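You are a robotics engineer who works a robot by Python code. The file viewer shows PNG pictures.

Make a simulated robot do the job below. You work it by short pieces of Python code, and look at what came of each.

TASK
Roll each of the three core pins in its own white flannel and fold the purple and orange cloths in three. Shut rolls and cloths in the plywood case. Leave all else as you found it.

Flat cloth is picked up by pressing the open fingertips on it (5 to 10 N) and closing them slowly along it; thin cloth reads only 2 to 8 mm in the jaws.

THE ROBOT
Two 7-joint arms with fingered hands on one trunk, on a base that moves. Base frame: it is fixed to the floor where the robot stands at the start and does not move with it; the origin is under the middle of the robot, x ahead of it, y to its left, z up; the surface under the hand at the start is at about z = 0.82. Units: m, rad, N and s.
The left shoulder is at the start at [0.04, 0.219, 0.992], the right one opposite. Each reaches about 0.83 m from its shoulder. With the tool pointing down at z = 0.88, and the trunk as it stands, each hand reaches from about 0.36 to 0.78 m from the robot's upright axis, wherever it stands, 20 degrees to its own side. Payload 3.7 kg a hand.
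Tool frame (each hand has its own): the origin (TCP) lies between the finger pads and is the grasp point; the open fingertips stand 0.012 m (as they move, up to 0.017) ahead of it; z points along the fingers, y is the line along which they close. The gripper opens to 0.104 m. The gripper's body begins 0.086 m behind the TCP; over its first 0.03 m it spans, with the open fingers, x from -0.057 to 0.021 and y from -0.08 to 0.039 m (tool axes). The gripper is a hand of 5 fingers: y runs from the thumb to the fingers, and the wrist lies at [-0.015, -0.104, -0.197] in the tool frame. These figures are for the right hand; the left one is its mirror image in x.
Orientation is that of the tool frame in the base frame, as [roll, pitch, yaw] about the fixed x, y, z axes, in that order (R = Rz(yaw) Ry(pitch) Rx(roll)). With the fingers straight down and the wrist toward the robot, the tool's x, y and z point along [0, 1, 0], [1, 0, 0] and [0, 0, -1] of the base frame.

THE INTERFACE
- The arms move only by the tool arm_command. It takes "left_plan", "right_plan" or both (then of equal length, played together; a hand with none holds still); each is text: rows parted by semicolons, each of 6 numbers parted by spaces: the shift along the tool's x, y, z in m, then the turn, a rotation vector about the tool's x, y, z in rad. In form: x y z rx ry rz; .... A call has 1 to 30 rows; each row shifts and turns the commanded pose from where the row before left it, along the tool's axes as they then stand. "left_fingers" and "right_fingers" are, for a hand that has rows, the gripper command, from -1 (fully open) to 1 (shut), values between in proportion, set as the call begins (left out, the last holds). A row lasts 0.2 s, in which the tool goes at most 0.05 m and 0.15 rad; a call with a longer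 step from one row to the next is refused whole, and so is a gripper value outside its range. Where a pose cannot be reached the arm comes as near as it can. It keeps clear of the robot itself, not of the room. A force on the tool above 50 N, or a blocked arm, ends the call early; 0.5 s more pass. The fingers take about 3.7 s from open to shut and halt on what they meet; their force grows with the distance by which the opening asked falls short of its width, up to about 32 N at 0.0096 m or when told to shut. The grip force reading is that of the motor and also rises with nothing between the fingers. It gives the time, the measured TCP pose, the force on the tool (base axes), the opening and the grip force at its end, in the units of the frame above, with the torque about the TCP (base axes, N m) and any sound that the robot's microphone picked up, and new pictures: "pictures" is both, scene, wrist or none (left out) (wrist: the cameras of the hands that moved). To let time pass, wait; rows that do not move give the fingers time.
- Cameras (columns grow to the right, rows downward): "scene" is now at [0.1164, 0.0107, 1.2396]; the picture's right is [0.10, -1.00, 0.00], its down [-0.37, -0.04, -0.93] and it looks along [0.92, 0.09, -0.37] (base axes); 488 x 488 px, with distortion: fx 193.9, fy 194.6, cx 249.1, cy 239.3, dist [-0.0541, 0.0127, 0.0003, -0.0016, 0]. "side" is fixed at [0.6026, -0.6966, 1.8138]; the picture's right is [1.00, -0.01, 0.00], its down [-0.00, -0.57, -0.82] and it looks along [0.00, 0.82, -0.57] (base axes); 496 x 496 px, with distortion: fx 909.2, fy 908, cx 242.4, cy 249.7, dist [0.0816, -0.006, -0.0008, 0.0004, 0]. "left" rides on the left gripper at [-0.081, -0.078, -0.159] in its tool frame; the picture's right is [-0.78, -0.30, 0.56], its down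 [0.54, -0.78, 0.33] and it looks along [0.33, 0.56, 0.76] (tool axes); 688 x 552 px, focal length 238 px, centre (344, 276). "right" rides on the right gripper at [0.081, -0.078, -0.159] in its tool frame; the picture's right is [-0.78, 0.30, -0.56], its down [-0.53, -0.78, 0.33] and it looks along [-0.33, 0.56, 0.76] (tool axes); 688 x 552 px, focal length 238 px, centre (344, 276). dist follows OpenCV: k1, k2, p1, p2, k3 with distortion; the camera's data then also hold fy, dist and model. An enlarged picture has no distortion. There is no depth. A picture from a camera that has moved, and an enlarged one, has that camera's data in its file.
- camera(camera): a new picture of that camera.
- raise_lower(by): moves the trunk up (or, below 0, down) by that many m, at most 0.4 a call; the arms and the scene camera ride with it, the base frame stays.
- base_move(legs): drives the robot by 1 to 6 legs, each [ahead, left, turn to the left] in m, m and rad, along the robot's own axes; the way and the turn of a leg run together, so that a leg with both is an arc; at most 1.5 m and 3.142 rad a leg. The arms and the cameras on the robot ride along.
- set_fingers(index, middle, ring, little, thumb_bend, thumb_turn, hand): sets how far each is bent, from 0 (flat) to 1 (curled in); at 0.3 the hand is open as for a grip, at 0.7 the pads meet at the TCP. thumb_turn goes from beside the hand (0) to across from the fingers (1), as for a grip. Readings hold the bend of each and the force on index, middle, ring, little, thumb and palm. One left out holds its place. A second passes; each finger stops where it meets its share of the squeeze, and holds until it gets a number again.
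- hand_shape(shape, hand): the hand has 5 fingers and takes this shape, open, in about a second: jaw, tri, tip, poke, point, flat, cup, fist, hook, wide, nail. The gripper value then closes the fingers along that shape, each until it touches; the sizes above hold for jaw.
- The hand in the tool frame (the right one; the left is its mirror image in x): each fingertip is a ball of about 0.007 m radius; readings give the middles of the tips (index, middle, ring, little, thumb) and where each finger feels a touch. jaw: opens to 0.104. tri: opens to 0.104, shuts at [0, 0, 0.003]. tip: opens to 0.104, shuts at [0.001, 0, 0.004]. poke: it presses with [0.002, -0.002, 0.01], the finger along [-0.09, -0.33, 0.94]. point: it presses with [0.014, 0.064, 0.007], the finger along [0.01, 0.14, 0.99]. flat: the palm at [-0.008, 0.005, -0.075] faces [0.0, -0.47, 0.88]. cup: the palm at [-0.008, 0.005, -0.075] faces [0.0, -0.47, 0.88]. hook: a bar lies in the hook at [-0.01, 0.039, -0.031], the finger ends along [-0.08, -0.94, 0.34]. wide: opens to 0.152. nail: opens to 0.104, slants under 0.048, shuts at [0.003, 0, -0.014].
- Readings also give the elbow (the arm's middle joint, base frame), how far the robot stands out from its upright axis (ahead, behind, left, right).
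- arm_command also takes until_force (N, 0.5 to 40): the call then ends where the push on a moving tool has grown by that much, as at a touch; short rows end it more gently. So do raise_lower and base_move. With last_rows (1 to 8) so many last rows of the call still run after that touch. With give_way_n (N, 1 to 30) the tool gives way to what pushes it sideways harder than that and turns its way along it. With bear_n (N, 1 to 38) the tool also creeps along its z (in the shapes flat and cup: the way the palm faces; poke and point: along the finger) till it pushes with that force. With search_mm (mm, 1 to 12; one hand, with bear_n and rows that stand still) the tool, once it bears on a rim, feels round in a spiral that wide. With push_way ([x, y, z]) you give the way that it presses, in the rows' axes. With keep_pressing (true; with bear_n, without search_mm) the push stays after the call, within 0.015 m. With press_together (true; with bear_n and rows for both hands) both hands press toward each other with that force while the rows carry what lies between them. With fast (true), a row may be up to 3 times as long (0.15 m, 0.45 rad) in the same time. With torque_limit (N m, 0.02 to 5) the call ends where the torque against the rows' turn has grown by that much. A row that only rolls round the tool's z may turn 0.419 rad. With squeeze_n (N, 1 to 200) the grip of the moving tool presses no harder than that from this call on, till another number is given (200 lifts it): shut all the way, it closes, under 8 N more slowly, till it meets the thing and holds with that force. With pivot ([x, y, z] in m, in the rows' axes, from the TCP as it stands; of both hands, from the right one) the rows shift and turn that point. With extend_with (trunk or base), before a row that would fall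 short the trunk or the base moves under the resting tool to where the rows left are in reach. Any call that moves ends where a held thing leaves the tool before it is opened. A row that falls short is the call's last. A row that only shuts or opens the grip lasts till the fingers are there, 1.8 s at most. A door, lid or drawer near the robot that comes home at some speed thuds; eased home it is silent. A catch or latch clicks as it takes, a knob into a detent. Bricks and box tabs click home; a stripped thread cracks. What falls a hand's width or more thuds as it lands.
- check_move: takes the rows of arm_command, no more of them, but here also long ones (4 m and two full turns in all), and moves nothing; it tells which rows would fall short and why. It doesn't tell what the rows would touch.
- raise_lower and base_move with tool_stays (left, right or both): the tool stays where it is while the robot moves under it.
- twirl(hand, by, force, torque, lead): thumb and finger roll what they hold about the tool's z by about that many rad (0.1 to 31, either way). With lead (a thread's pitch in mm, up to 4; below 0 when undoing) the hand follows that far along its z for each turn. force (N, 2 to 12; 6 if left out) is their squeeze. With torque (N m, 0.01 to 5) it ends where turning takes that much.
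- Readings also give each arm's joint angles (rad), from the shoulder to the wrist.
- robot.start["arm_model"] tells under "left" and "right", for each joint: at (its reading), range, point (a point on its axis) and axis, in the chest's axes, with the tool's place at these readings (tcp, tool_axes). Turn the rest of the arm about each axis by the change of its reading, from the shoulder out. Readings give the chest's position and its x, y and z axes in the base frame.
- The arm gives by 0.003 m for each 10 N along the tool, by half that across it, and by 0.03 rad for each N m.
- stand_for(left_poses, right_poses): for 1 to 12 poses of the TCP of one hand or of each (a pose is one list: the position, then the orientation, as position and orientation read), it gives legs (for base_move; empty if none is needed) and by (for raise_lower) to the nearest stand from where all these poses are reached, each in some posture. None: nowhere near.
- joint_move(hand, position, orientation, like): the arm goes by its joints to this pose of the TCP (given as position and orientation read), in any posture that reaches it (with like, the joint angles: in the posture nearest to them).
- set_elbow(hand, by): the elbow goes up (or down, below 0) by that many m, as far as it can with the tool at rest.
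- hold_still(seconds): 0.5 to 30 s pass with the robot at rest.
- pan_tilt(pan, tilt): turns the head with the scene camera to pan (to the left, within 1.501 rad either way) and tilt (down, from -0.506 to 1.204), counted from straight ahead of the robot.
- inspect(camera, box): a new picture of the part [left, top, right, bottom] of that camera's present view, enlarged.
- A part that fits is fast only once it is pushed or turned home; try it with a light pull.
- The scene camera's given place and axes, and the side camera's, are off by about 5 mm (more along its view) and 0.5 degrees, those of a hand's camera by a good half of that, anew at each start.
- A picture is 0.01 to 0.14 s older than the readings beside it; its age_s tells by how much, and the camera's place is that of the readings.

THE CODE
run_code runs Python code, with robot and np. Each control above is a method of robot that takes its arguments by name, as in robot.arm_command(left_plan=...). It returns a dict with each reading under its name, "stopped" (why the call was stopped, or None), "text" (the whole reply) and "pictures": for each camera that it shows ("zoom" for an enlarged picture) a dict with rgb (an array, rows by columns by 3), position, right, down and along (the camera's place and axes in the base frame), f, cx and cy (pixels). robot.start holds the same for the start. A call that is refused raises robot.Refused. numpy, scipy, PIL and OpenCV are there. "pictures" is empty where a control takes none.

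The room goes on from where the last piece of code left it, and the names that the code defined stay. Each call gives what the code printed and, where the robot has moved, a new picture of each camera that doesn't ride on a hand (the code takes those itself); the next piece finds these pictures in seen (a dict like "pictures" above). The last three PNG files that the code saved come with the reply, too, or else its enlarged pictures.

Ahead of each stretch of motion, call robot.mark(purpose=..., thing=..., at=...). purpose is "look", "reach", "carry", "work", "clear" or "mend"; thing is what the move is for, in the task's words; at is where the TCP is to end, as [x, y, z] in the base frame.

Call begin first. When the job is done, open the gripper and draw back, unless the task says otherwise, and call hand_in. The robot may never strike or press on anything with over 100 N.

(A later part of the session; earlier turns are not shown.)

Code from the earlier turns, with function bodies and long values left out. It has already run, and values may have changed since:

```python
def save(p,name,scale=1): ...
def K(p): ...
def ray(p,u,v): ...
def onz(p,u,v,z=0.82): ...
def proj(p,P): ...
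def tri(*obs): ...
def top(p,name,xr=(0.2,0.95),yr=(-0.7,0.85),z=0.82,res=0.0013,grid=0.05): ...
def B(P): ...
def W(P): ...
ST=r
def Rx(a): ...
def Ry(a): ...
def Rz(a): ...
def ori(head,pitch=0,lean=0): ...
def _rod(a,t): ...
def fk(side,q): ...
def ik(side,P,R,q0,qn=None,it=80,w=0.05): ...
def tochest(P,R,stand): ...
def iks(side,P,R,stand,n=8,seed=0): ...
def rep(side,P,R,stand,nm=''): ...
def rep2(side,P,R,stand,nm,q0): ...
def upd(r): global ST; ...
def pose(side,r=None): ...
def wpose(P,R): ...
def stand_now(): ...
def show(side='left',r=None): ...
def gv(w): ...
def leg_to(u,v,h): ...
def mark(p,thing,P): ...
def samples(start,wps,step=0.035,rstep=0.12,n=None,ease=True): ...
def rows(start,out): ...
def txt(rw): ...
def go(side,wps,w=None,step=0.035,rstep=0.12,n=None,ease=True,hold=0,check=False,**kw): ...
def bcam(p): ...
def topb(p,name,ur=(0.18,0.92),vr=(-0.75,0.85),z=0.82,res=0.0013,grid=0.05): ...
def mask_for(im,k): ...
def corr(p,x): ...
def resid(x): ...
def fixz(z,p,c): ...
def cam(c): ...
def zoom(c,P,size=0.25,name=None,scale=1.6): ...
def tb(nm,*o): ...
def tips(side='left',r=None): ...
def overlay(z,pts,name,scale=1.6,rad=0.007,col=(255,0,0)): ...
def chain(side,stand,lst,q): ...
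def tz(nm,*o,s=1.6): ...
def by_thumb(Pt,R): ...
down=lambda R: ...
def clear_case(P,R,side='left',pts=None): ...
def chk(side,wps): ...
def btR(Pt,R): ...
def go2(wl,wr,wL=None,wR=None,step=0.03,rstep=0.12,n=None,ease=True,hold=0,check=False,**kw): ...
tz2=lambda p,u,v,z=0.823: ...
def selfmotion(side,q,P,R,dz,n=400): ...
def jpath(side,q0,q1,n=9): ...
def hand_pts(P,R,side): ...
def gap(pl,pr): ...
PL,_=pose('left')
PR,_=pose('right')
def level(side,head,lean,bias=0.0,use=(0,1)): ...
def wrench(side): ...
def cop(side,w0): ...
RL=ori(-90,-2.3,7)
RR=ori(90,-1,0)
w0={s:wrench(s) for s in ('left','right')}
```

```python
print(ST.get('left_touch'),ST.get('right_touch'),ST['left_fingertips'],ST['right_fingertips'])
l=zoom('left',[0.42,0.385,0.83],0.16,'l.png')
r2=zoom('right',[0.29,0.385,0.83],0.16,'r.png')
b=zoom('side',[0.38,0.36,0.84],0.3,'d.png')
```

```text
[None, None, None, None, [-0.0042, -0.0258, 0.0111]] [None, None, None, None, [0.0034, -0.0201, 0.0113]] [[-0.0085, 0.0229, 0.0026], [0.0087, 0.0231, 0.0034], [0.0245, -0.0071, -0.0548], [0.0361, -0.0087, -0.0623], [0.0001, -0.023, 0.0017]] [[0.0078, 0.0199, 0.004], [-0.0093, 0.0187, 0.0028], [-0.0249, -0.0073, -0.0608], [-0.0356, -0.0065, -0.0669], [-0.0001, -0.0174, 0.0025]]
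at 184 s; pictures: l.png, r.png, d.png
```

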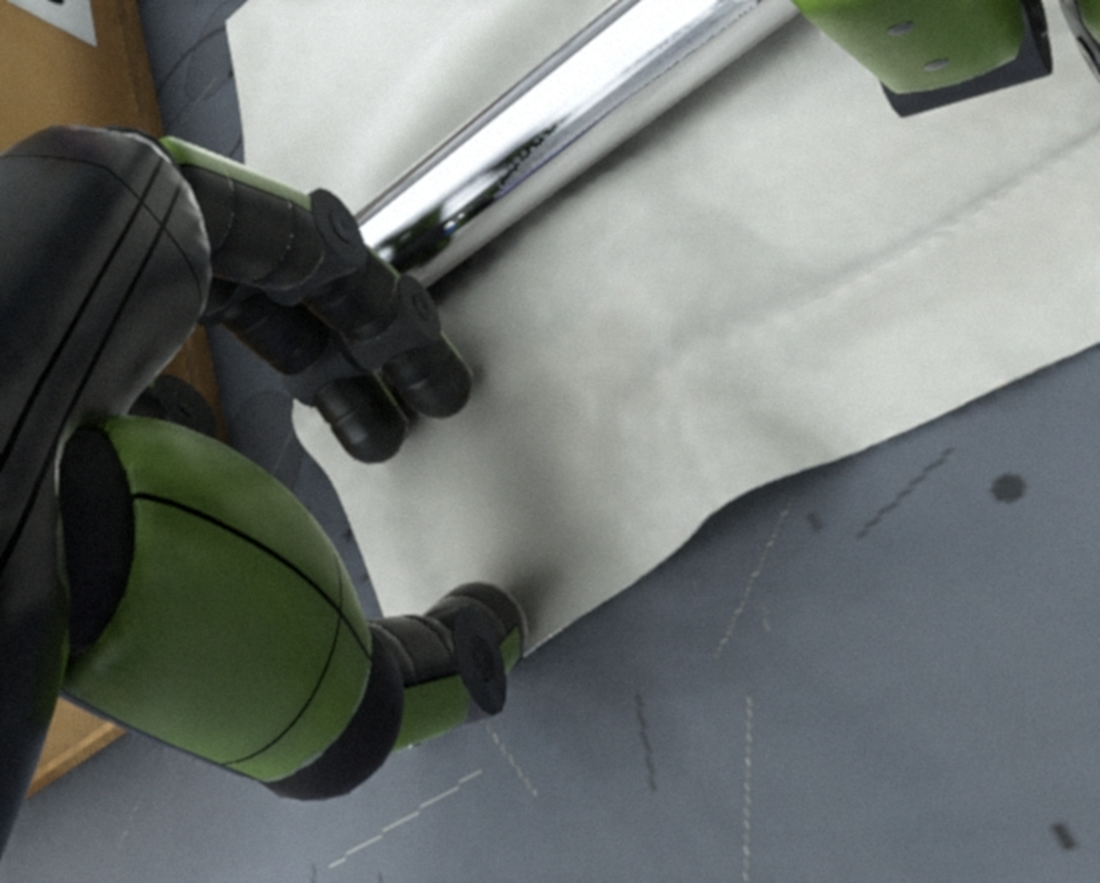

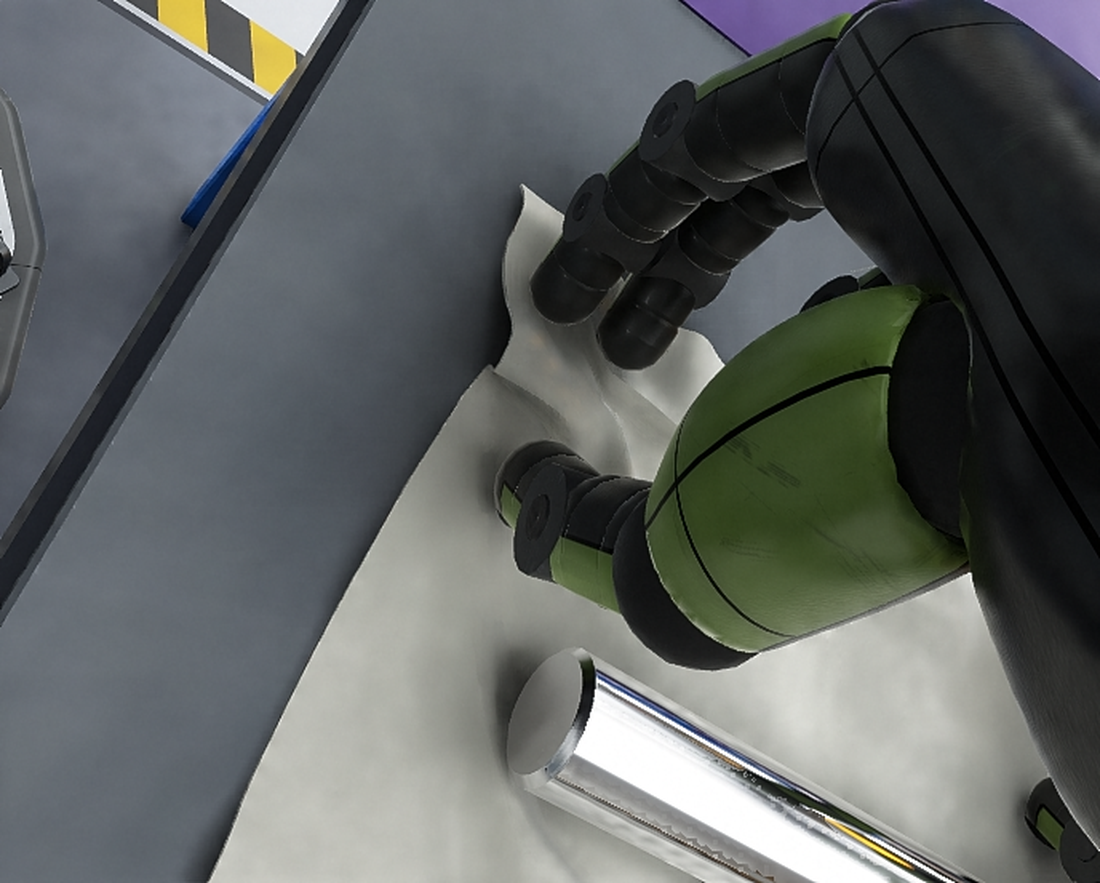

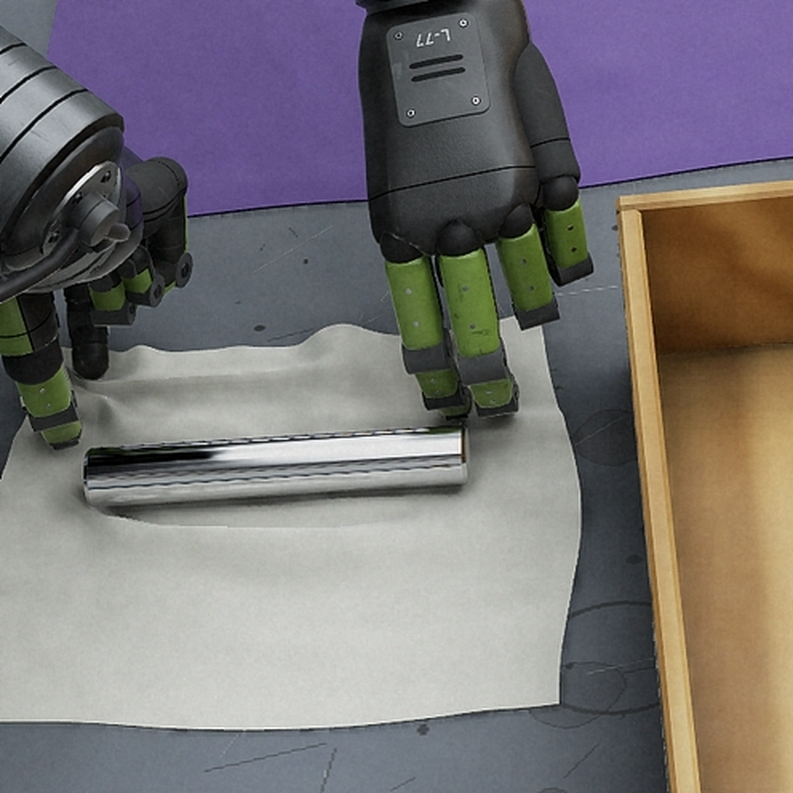

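```python
mark('work','left white flannel',[0.442,0.375,0.837])
RL=ori(-90,-0.8,7)
PL,_=pose('left');PR,_=pose('right')
go2([(PL+[0,-0.013,0],RL)],[(PR+[0,-0.011,0],RR)],wL=0,wR=0,n=5,ease=False,hold=4,bear_n=7,squeeze_n=10)
print(ST['left_fingertips'],ST['right_fingertips'])
l=zoom('left',[0.42,0.375,0.83],0.16,'l.png')
r2=zoom('right',[0.29,0.375,0.83],0.16,'r.png')
b=zoom('side',[0.38,0.36,0.84],0.3,'d.png')
```

```text
left t 186.7 stop: None P [0.443 0.373 0.836] y [-0.007 -1.     0.019] z [ 0.119 -0.02  -0.993] F [ 1.1 -1.4  8.1] w 0.0093 g 10.3 ff [1.3, 0.0, 0.0, 0.1, 0.1, 0.1]
    q [ 0.82  0.85 -1.04  1.83  1.2  -0.95 -0.36] elbow [0.336 0.757 1.029] stand [-0.049  0.448 -0.452  1.172]
     ["left joints allow a turn about the tool's z of: [2.967, -1.745]", "right joints allow a turn about the tool's z of: [2.094, -1.745]"]
right t 186.7 stop: None P [0.288 0.381 0.831] y [-0.007  1.     0.023] z [-0.003  0.023 -1.   ] F [-0.6  1.9  8.5] w 0.0076 g 10.1 ff [0.5, 0.0, 0.1, 0.0, 0.1, 0.0]
    q [ 0.95  0.26 -1.3   1.68  1.44 -1.22 -0.79] elbow [0.096 0.066 0.997] stand [-0.049  0.448 -0.452  1.172]
     ["left joints allow a turn about the tool's z of: [2.967, -1.745]", "right joints allow a turn about the tool's z of: [2.094, -1.745]"]
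[[-0.0084, 0.0084, 0.002], [0.0095, 0.0063, 0.0015], [0.0245, -0.0033, -0.0649], [0.037, -0.0053, -0.0708], [-0.0005, -0.0041, 0.0003]] [[0.0075, 0.0084, 0.0032], [-0.0089, 0.0062, 0.0028], [-0.0246, -0.0041, -0.0652], [-0.0368, -0.0052, -0.0702], [0.0012, -0.0041, -0.0004]]
at 187 s; pictures: scene, side, l.png, r.png, d.png
```

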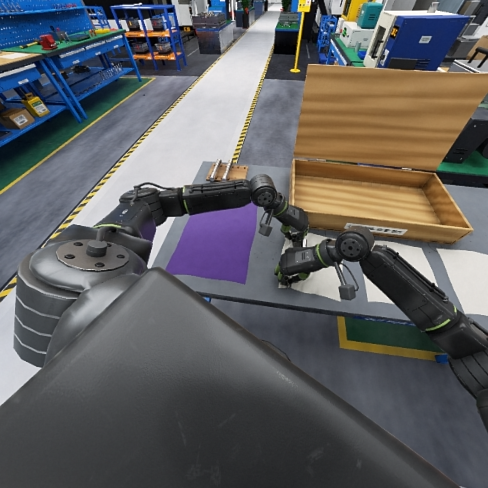

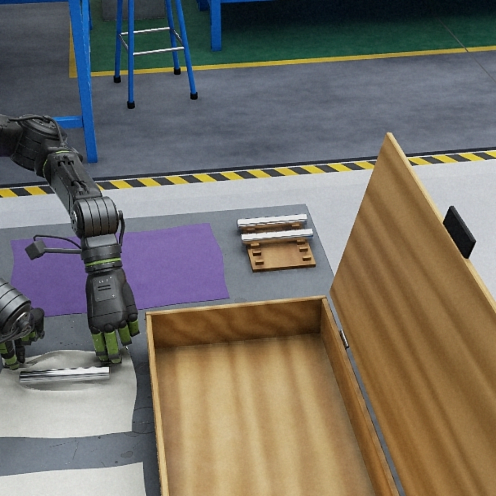

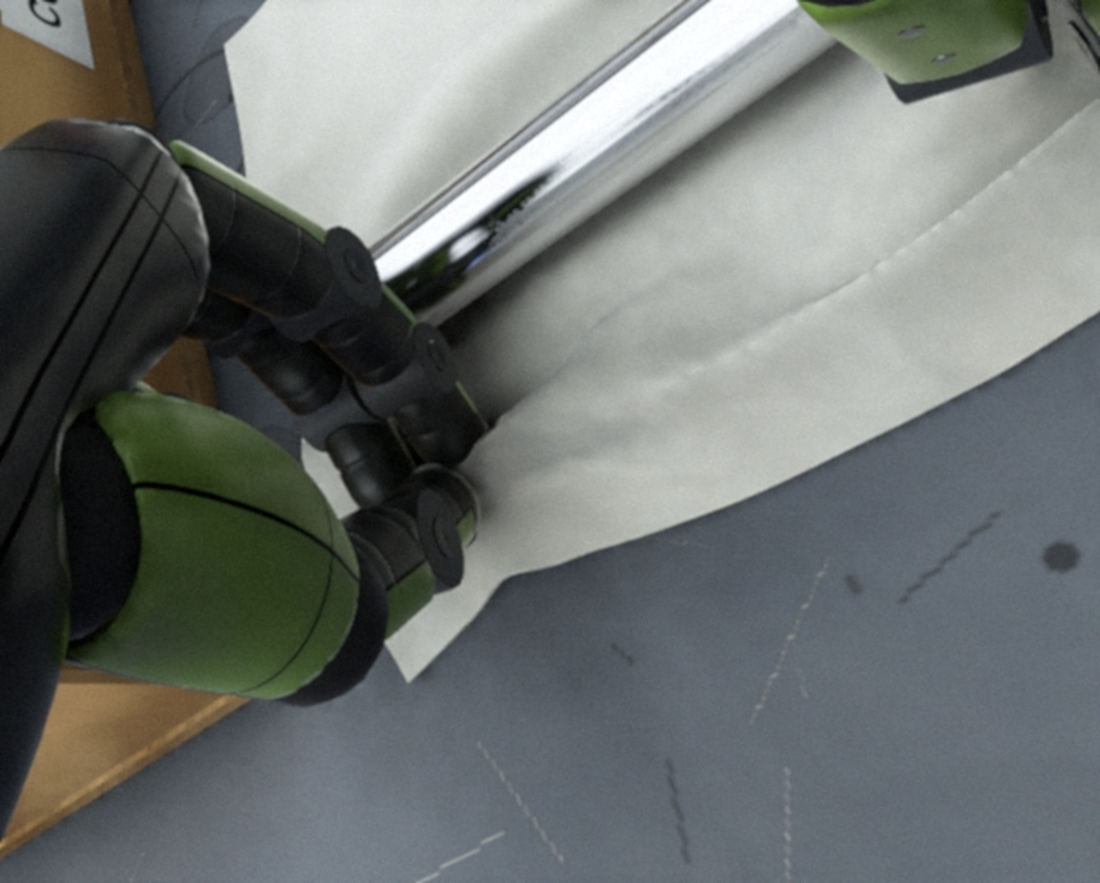

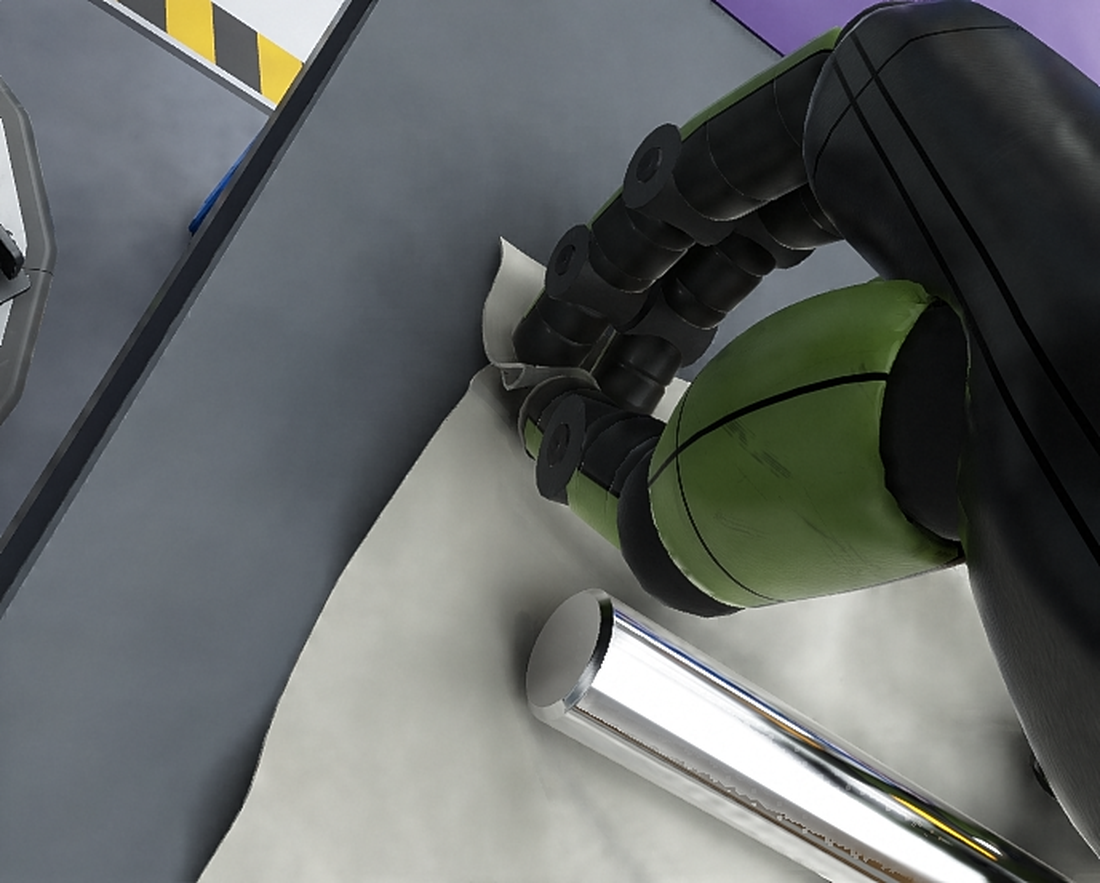

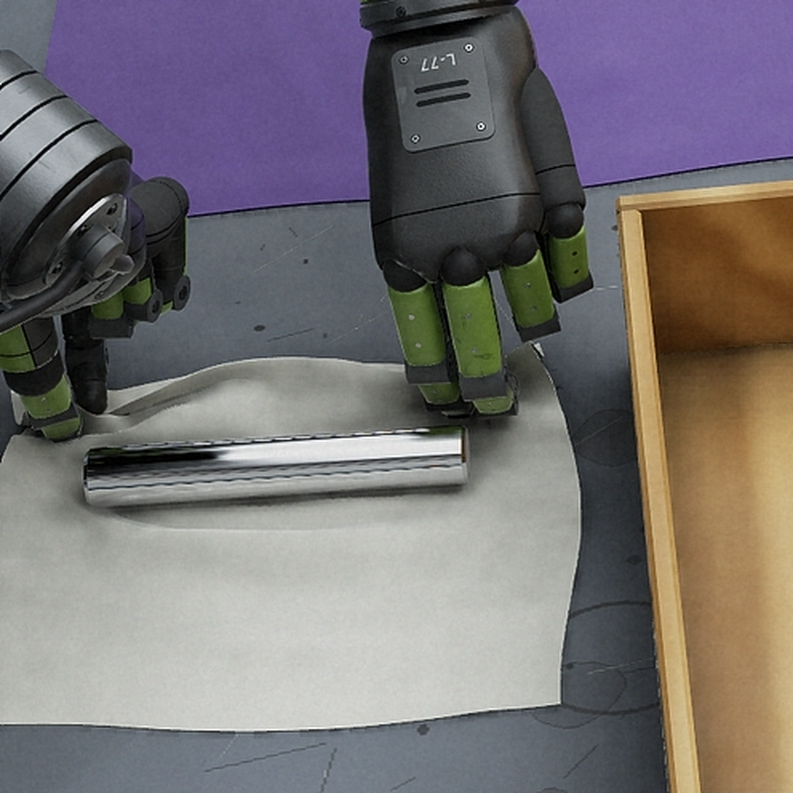

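```python
import inspect as _i
show('left');show('right')
```

```text
left t 186.7 stop: None P [0.443 0.373 0.836] y [-0.007 -1.     0.019] z [ 0.119 -0.02  -0.993] F [ 1.1 -1.4  8.1] w 0.0093 g 10.3 ff [1.3, 0.0, 0.0, 0.1, 0.1, 0.1]
    q [ 0.82  0.85 -1.04  1.83  1.2  -0.95 -0.36] elbow [0.336 0.757 1.029] stand [-0.049  0.448 -0.452  1.172]
     ["left joints allow a turn about the tool's z of: [2.967, -1.745]", "right joints allow a turn about the tool's z of: [2.094, -1.745]"]
right t 186.7 stop: None P [0.288 0.381 0.831] y [-0.007  1.     0.023] z [-0.003  0.023 -1.   ] F [-0.6  1.9  8.5] w 0.0076 g 10.1 ff [0.5, 0.0, 0.1, 0.0, 0.1, 0.0]
    q [ 0.95  0.26 -1.3   1.68  1.44 -1.22 -0.79] elbow [0.096 0.066 0.997] stand [-0.049  0.448 -0.452  1.172]
     ["left joints allow a turn about the tool's z of: [2.967, -1.745]", "right joints allow a turn about the tool's z of: [2.094, -1.745]"]
at 187 s; pictures: none, as the robot has not moved
```

```python
z1=zoom('side',[0.37,0.34,0.83],0.32,'a.png')
z2=zoom('scene',[0.37,0.34,0.83],0.32,'b.png')
z3=zoom('left',[0.40,0.35,0.83],0.2,'c.png')
```

```text
at 187 s; pictures: a.png, b.png, c.png
```

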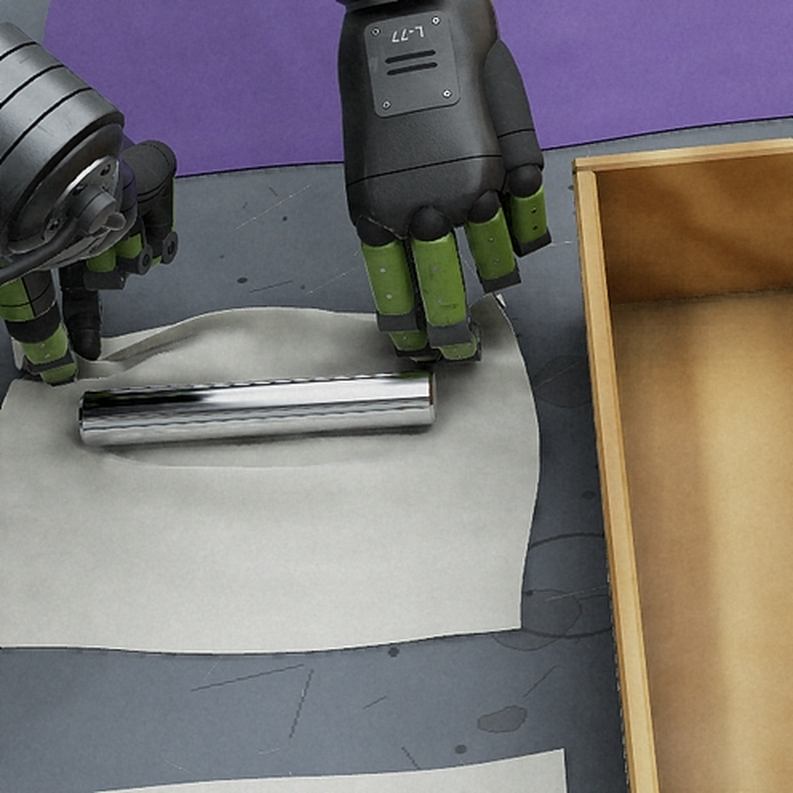

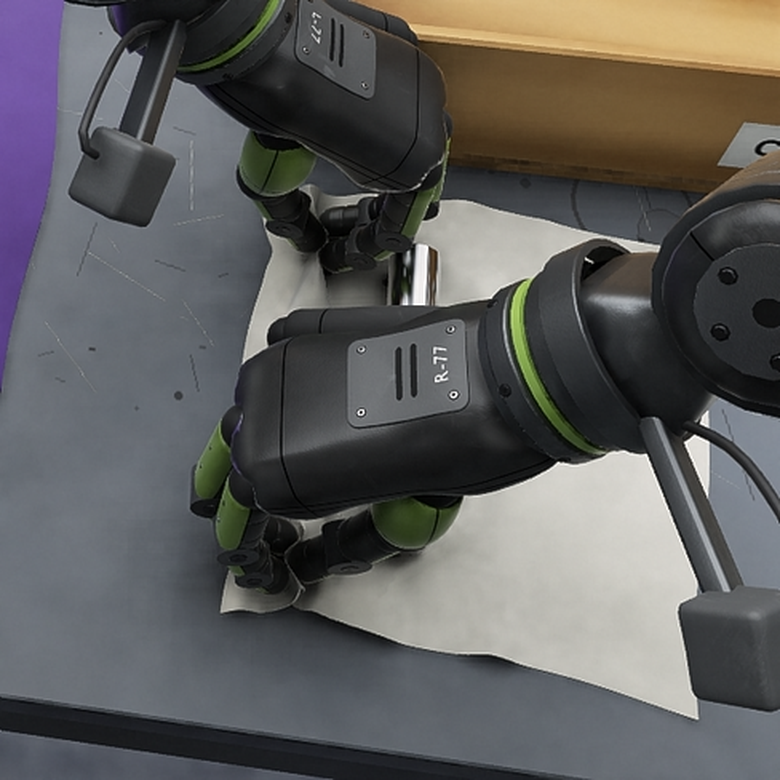

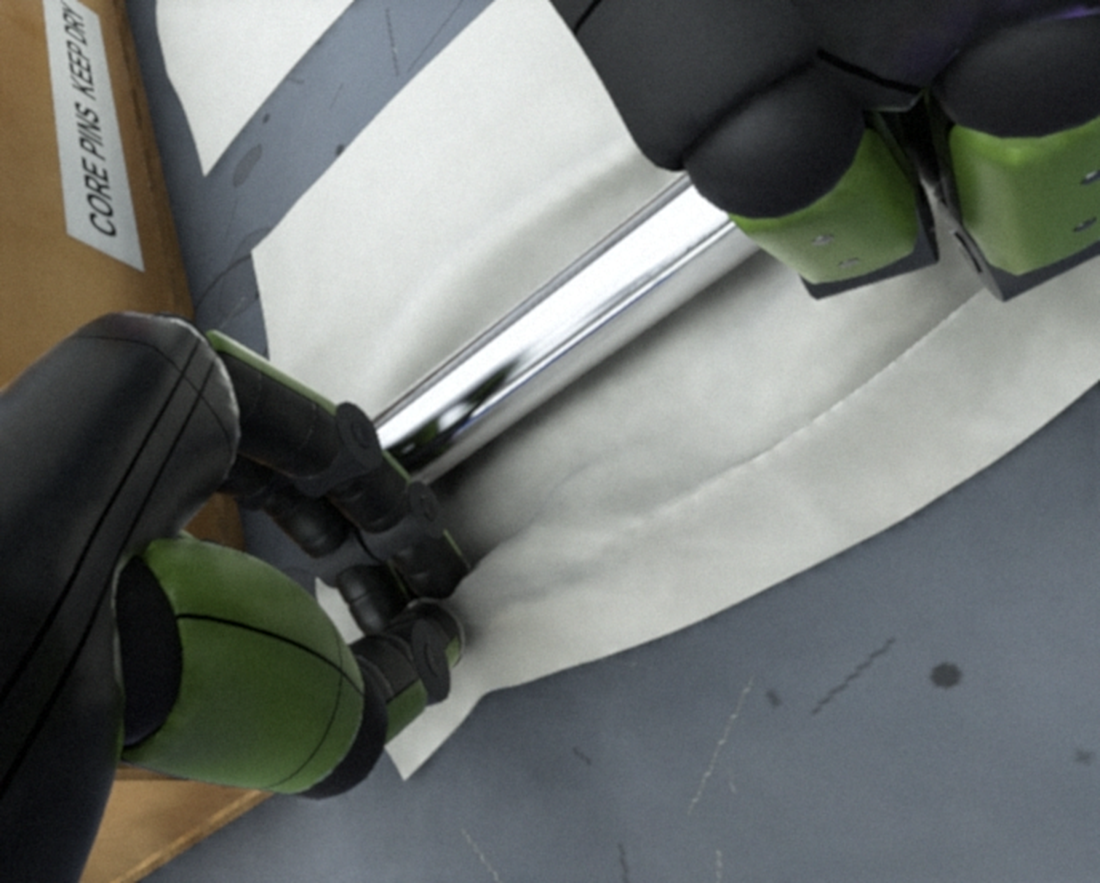

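```python
Lw=[([0.444,0.370,0.853],ori(-90,6,9)),([0.445,0.357,0.866],ori(-90,18,11))]
Rw=[([0.288,0.376,0.849],ori(90,-6,-2)),([0.288,0.360,0.862],ori(90,-16,-4))]
Lw2=[([0.445,0.338,0.872],ori(-90,32,12)),([0.445,0.318,0.870],ori(-90,43,13)),([0.445,0.303,0.860],ori(-90,50,14))]
Rw2=[([0.288,0.338,0.868],ori(90,-27,-6)),([0.288,0.316,0.866],ori(90,-35,-7)),([0.288,0.300,0.858],ori(90,-40,-8))]
for a,b in zip(Lw+Lw2,Rw+Rw2):
    a=(np.array(a[0]),a[1]);b=(np.array(b[0]),b[1])
    print(gap(a,b),clear_case(*a),clear_case(*b,'right'))
print(go2(Lw+Lw2,Rw+Rw2,step=0.012,rstep=0.1,check=True))
mark('work','white flannel (flap over the core pin)',Lw[-1][0])
go2(Lw,Rw,step=0.008,rstep=0.08)
z1=zoom('side',[0.37,0.34,0.84],0.32,'a.png')
z2=zoom('scene',[0.37,0.34,0.84],0.32,'b.png')
z3=zoom('left',[0.40,0.35,0.85],0.18,'c.png')
```

```text
(0.059, 30, 22) (0.0105, 0.8366) (0.1615, 0.8349)
(0.054, 30, 22) (0.0101, 0.8455) (0.1629, 0.8446)
(0.048, 30, 23) (0.0091, 0.8474) (0.1642, 0.8473)
(0.042, 30, 23) (0.008, 0.8428) (0.1645, 0.8432)
(0.035, 30, 23) (0.0073, 0.8315) (0.1649, 0.834)
every row is in reach
left fingertips at the last pose, as now bent (base frame): [[0.391, 0.361, 0.846], [0.407, 0.364, 0.851], [0.416, 0.32, 0.904], [0.427, 0.319, 0.912], [0.394, 0.368, 0.858]]
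right fingertips at the last pose, as now bent (base frame): [[0.232, 0.344, 0.856], [0.249, 0.344, 0.858], [0.266, 0.295, 0.905], [0.278, 0.293, 0.909], [0.241, 0.334, 0.851]]
left t 188.6 stop: None P [0.445 0.358 0.862] y [ 0.063 -0.948 -0.311] z [ 0.184  0.317 -0.93 ] F [ 0.8  0.3 -0.2] w 0.0076 g 4.5 ff [0.1, 0.0, 0.0, 0.0, 0.1, 0.1]
    q [ 1.04  0.64 -1.16  1.79  1.01 -1.38 -0.12] elbow [0.371 0.683 1.045] stand [-0.049  0.448 -0.452  1.172]
     ["left joints allow a turn about the tool's z of: [2.793, -1.396]", "right joints allow a turn about the tool's z of: [2.269, -1.571]"]
right t 188.6 stop: None P [0.288 0.357 0.858] y [-0.016  0.964  0.264] z [ 0.066  0.264 -0.962] F [-0.4  0.6  0.1] w 0.005 g 9.8 ff [0.1, 0.1, 0.0, 0.1, 0.0, 0.0]
    q [ 0.85  0.4  -1.14  1.74  1.64 -1.14 -1.02] elbow [0.053 0.036 0.983] stand [-0.049  0.448 -0.452  1.172]
     ["left joints allow a turn about the tool's z of: [2.793, -1.396]", "right joints allow a turn about the tool's z of: [2.269, -1.571]"]
at 189 s; pictures: scene, side, a.png, b.png, c.png
```

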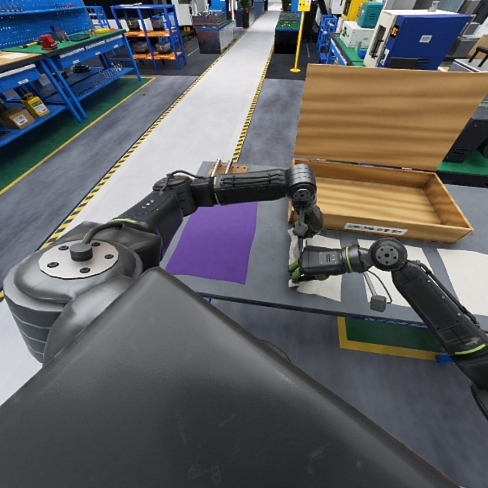

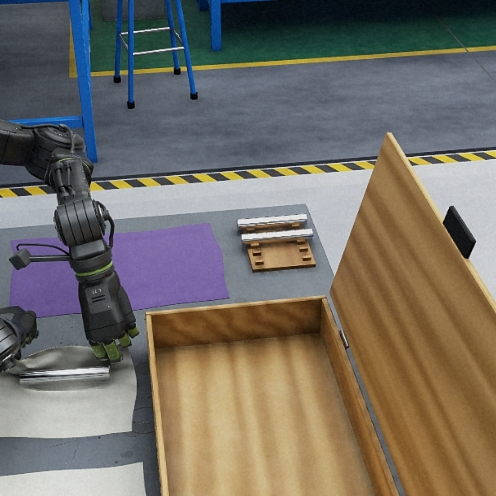

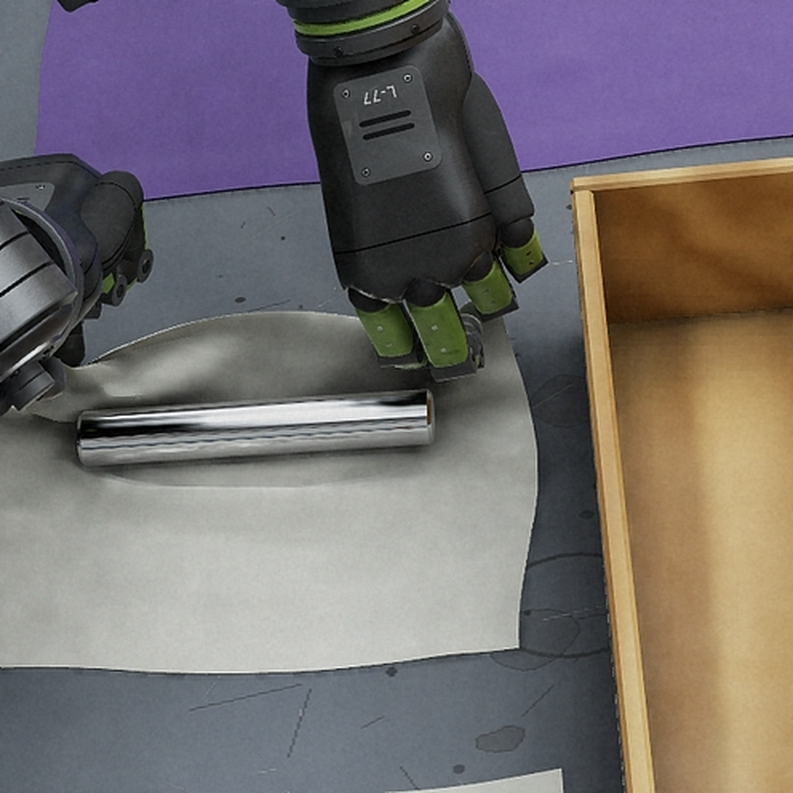

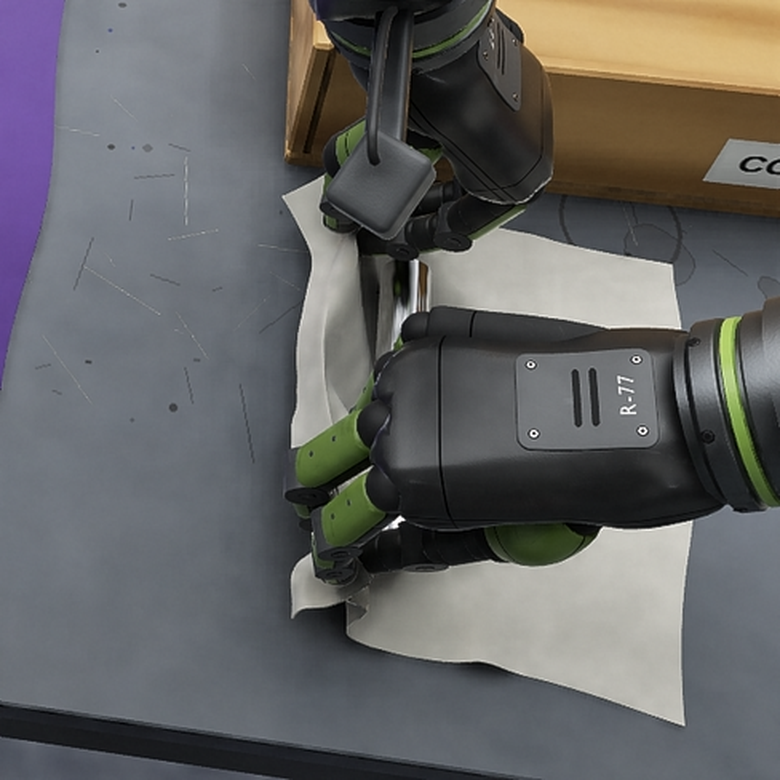

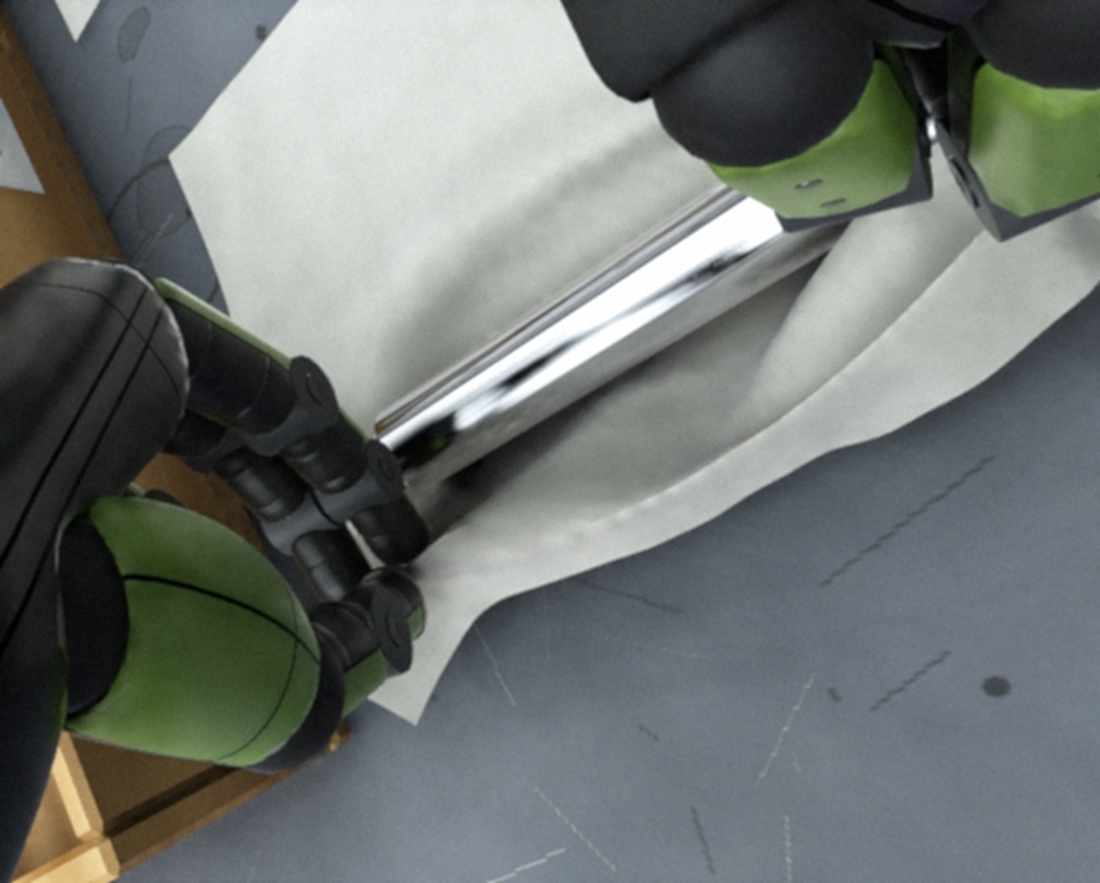

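```python
Lw2=[([0.445,0.338,0.872],ori(-90,32,12)),([0.445,0.320,0.870],ori(-90,43,13))]
Rw2=[([0.286,0.336,0.867],ori(90,-27,-6)),([0.284,0.317,0.865],ori(90,-36,-7))]
mark('work','white flannel (flap over the core pin)',Lw2[-1][0])
go2(Lw2,Rw2,step=0.008,rstep=0.08)
z1=zoom('side',[0.37,0.32,0.84],0.32,'a.png')
z2=zoom('scene',[0.37,0.32,0.84],0.32,'b.png')
z3=zoom('left',[0.40,0.33,0.85],0.18,'c.png')
```

```text
left t 191.0 stop: None P [0.446 0.321 0.87 ] y [ 0.149 -0.731 -0.666] z [ 0.165  0.682 -0.712] F [ 1.   0.3 -0.7] w 0.0076 g 4.4 ff [0.0, 0.1, 0.0, 0.0, 0.1, 0.0]
    q [ 1.21  0.26 -1.32  1.38  0.97 -1.74 -0.07] elbow [0.376 0.556 1.069] stand [-0.049  0.448 -0.452  1.172]
     ["left joints allow a turn about the tool's z of: [1.047, -1.396]", "right joints allow a turn about the tool's z of: [0.873, -1.396]"]
right t 191.0 stop: None P [0.284 0.318 0.864] y [-0.068  0.807  0.586] z [ 0.097  0.59  -0.801] F [-0.9  0.9  0.3] w 0.005 g 9.9 ff [0.0, 0.1, 0.0, 0.1, 0.1, 0.1]
    q [ 0.67  0.48 -0.92  1.58  2.02 -1.23 -1.49] elbow [0.004 0.034 0.953] stand [-0.049  0.448 -0.452  1.172]
     ["left joints allow a turn about the tool's z of: [1.047, -1.396]", "right joints allow a turn about the tool's z of: [0.873, -1.396]"]
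at 191 s; pictures: scene, side, a.png, b.png, c.png
```

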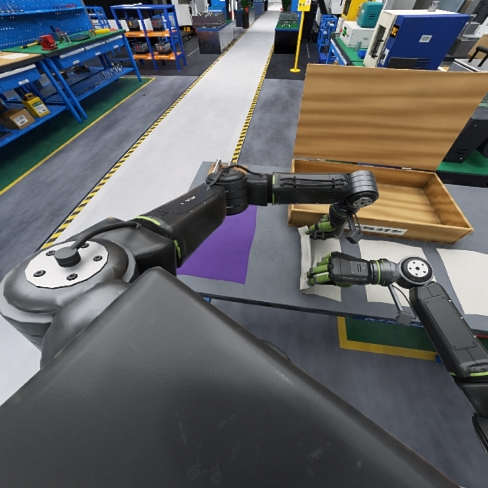

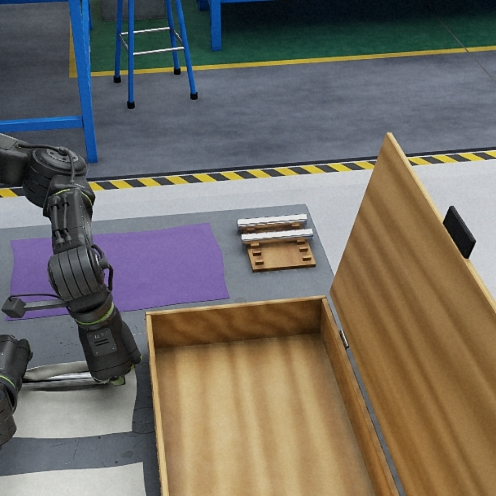

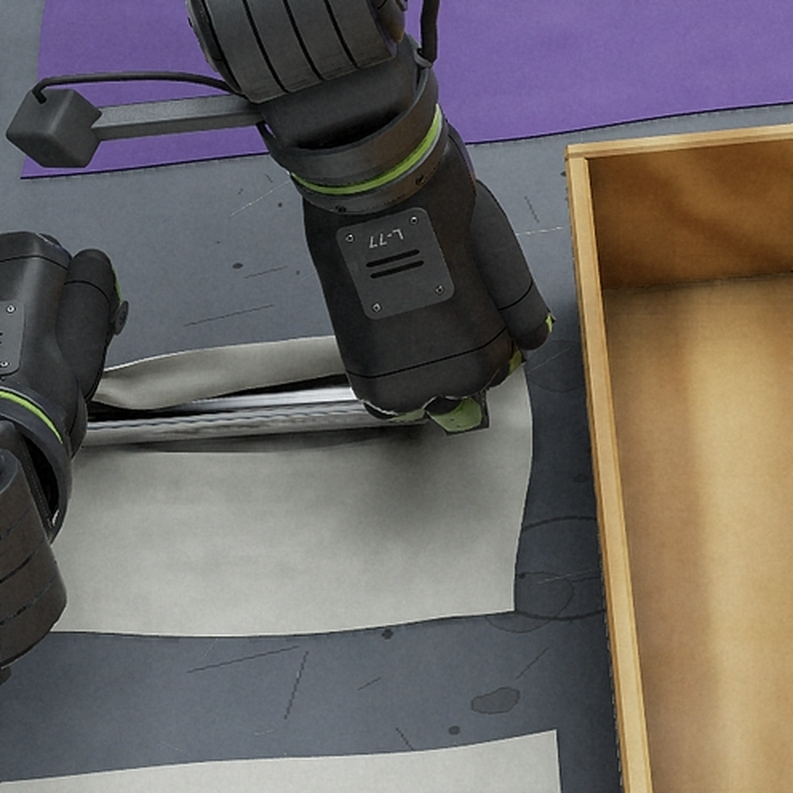

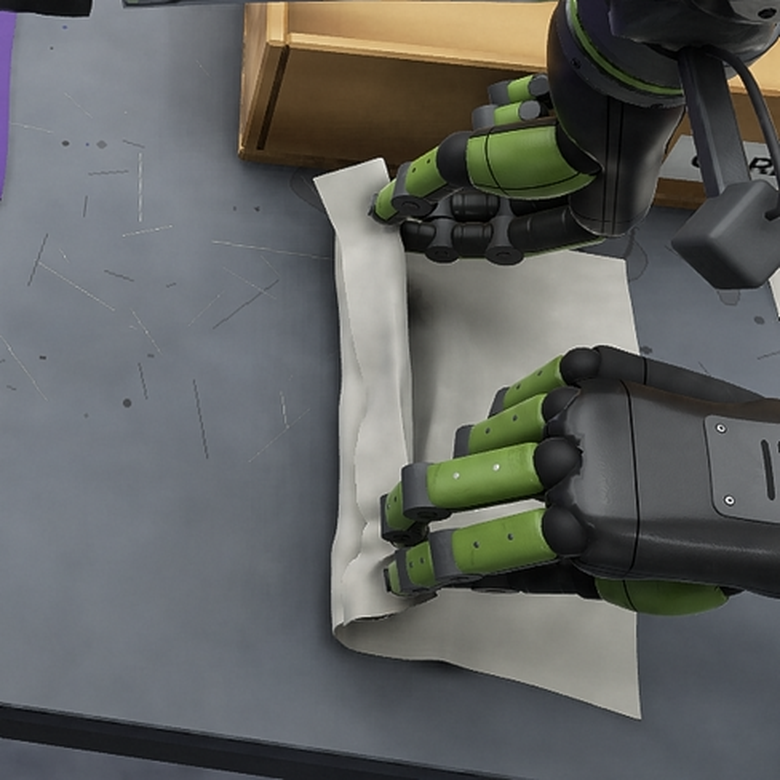

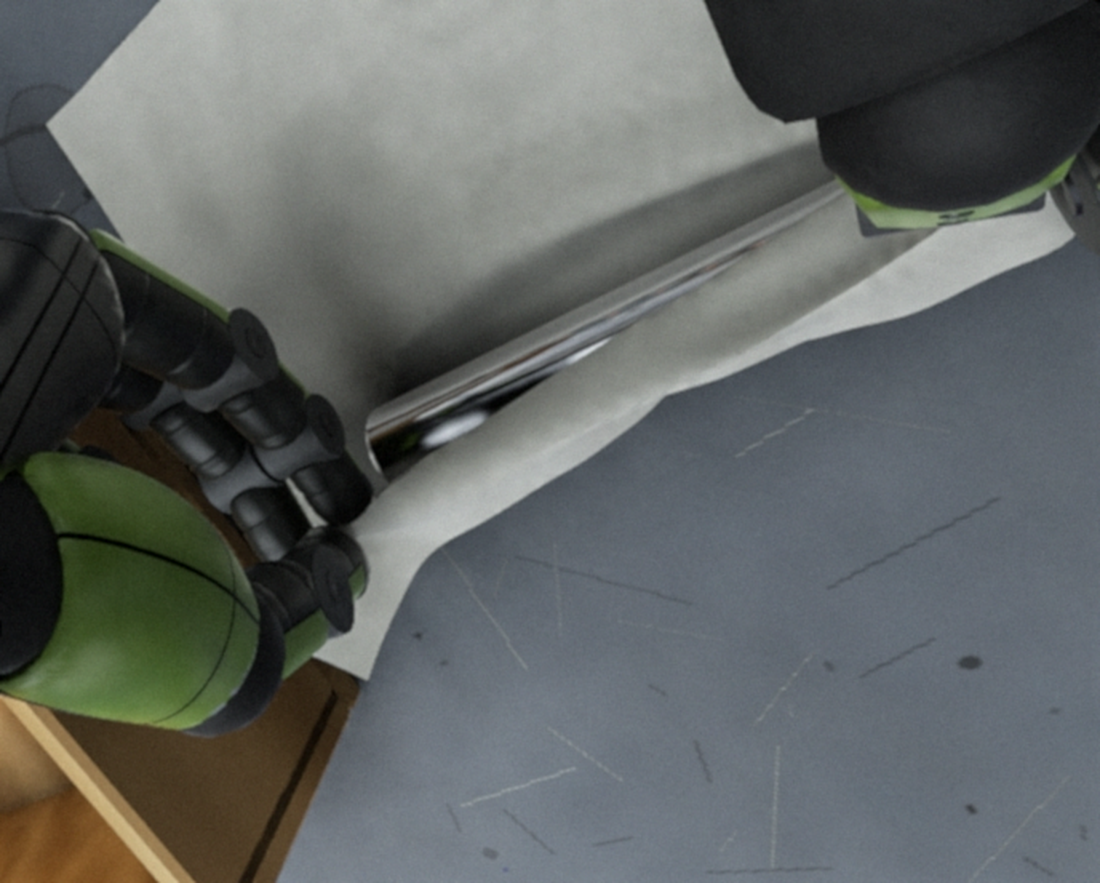

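```python
Lw3=[([0.445,0.304,0.863],ori(-90,49,13)),([0.445,0.292,0.857],ori(-90,50,13))]
Rw3=[([0.284,0.301,0.859],ori(90,-41,-8)),([0.284,0.289,0.853],ori(90,-42,-8))]
for a,b in zip(Lw3,Rw3):
    a=(np.array(a[0]),a[1]);b=(np.array(b[0]),b[1])
    print(gap(a,b),clear_case(*a),clear_case(*b,'right'))
print(go2(Lw3,Rw3,step=0.008,rstep=0.08,check=True).split('\n')[0])
mark('work','white flannel (flap over the core pin)',Lw3[-1][0])
go2(Lw3,Rw3,step=0.007,rstep=0.08)
z1=zoom('side',[0.37,0.31,0.84],0.32,'a.png')
z2=zoom('scene',[0.37,0.31,0.84],0.3,'b.png')
z3=zoom('left',[0.40,0.32,0.84],0.18,'c.png')
```

```text
(0.041, 30, 23) (0.007, 0.8347) (0.1689, 0.8348)
(0.041, 30, 23) (0.0069, 0.8285) (0.1688, 0.8285)
every row is in reach
left t 193.0 stop: None P [0.445 0.291 0.857] y [ 0.175 -0.643 -0.746] z [ 0.143  0.766 -0.627] F [ 1.3  0.3 -0.8] w 0.0076 g 4.2 ff [0.0, 0.0, 0.0, 0.1, 0.1, 0.0]
    q [ 1.24  0.07 -1.38  1.1   0.94 -1.76 -0.12] elbow [0.357 0.498 1.072] stand [-0.049  0.448 -0.452  1.172]
     ["left joints allow a turn about the tool's z of: [0.698, -1.222]", "right joints allow a turn about the tool's z of: [1.047, -1.396]"]
right t 193.0 stop: None P [0.283 0.289 0.854] y [-0.103  0.742  0.662] z [ 0.103  0.67  -0.735] F [-0.8  0.7  0.3] w 0.005 g 10.1 ff [0.0, 0.0, 0.1, 0.0, 0.1, 0.1]
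    q [ 0.63  0.47 -0.86  1.44  2.13 -1.36 -1.67] elbow [-0.003  0.037  0.946] stand [-0.049  0.448 -0.452  1.172]
     ["left joints allow a turn about the tool's z of: [0.698, -1.222]", "right joints allow a turn about the tool's z of: [1.047, -1.396]"]
at 193 s; pictures: scene, side, a.png, b.png, c.png
```

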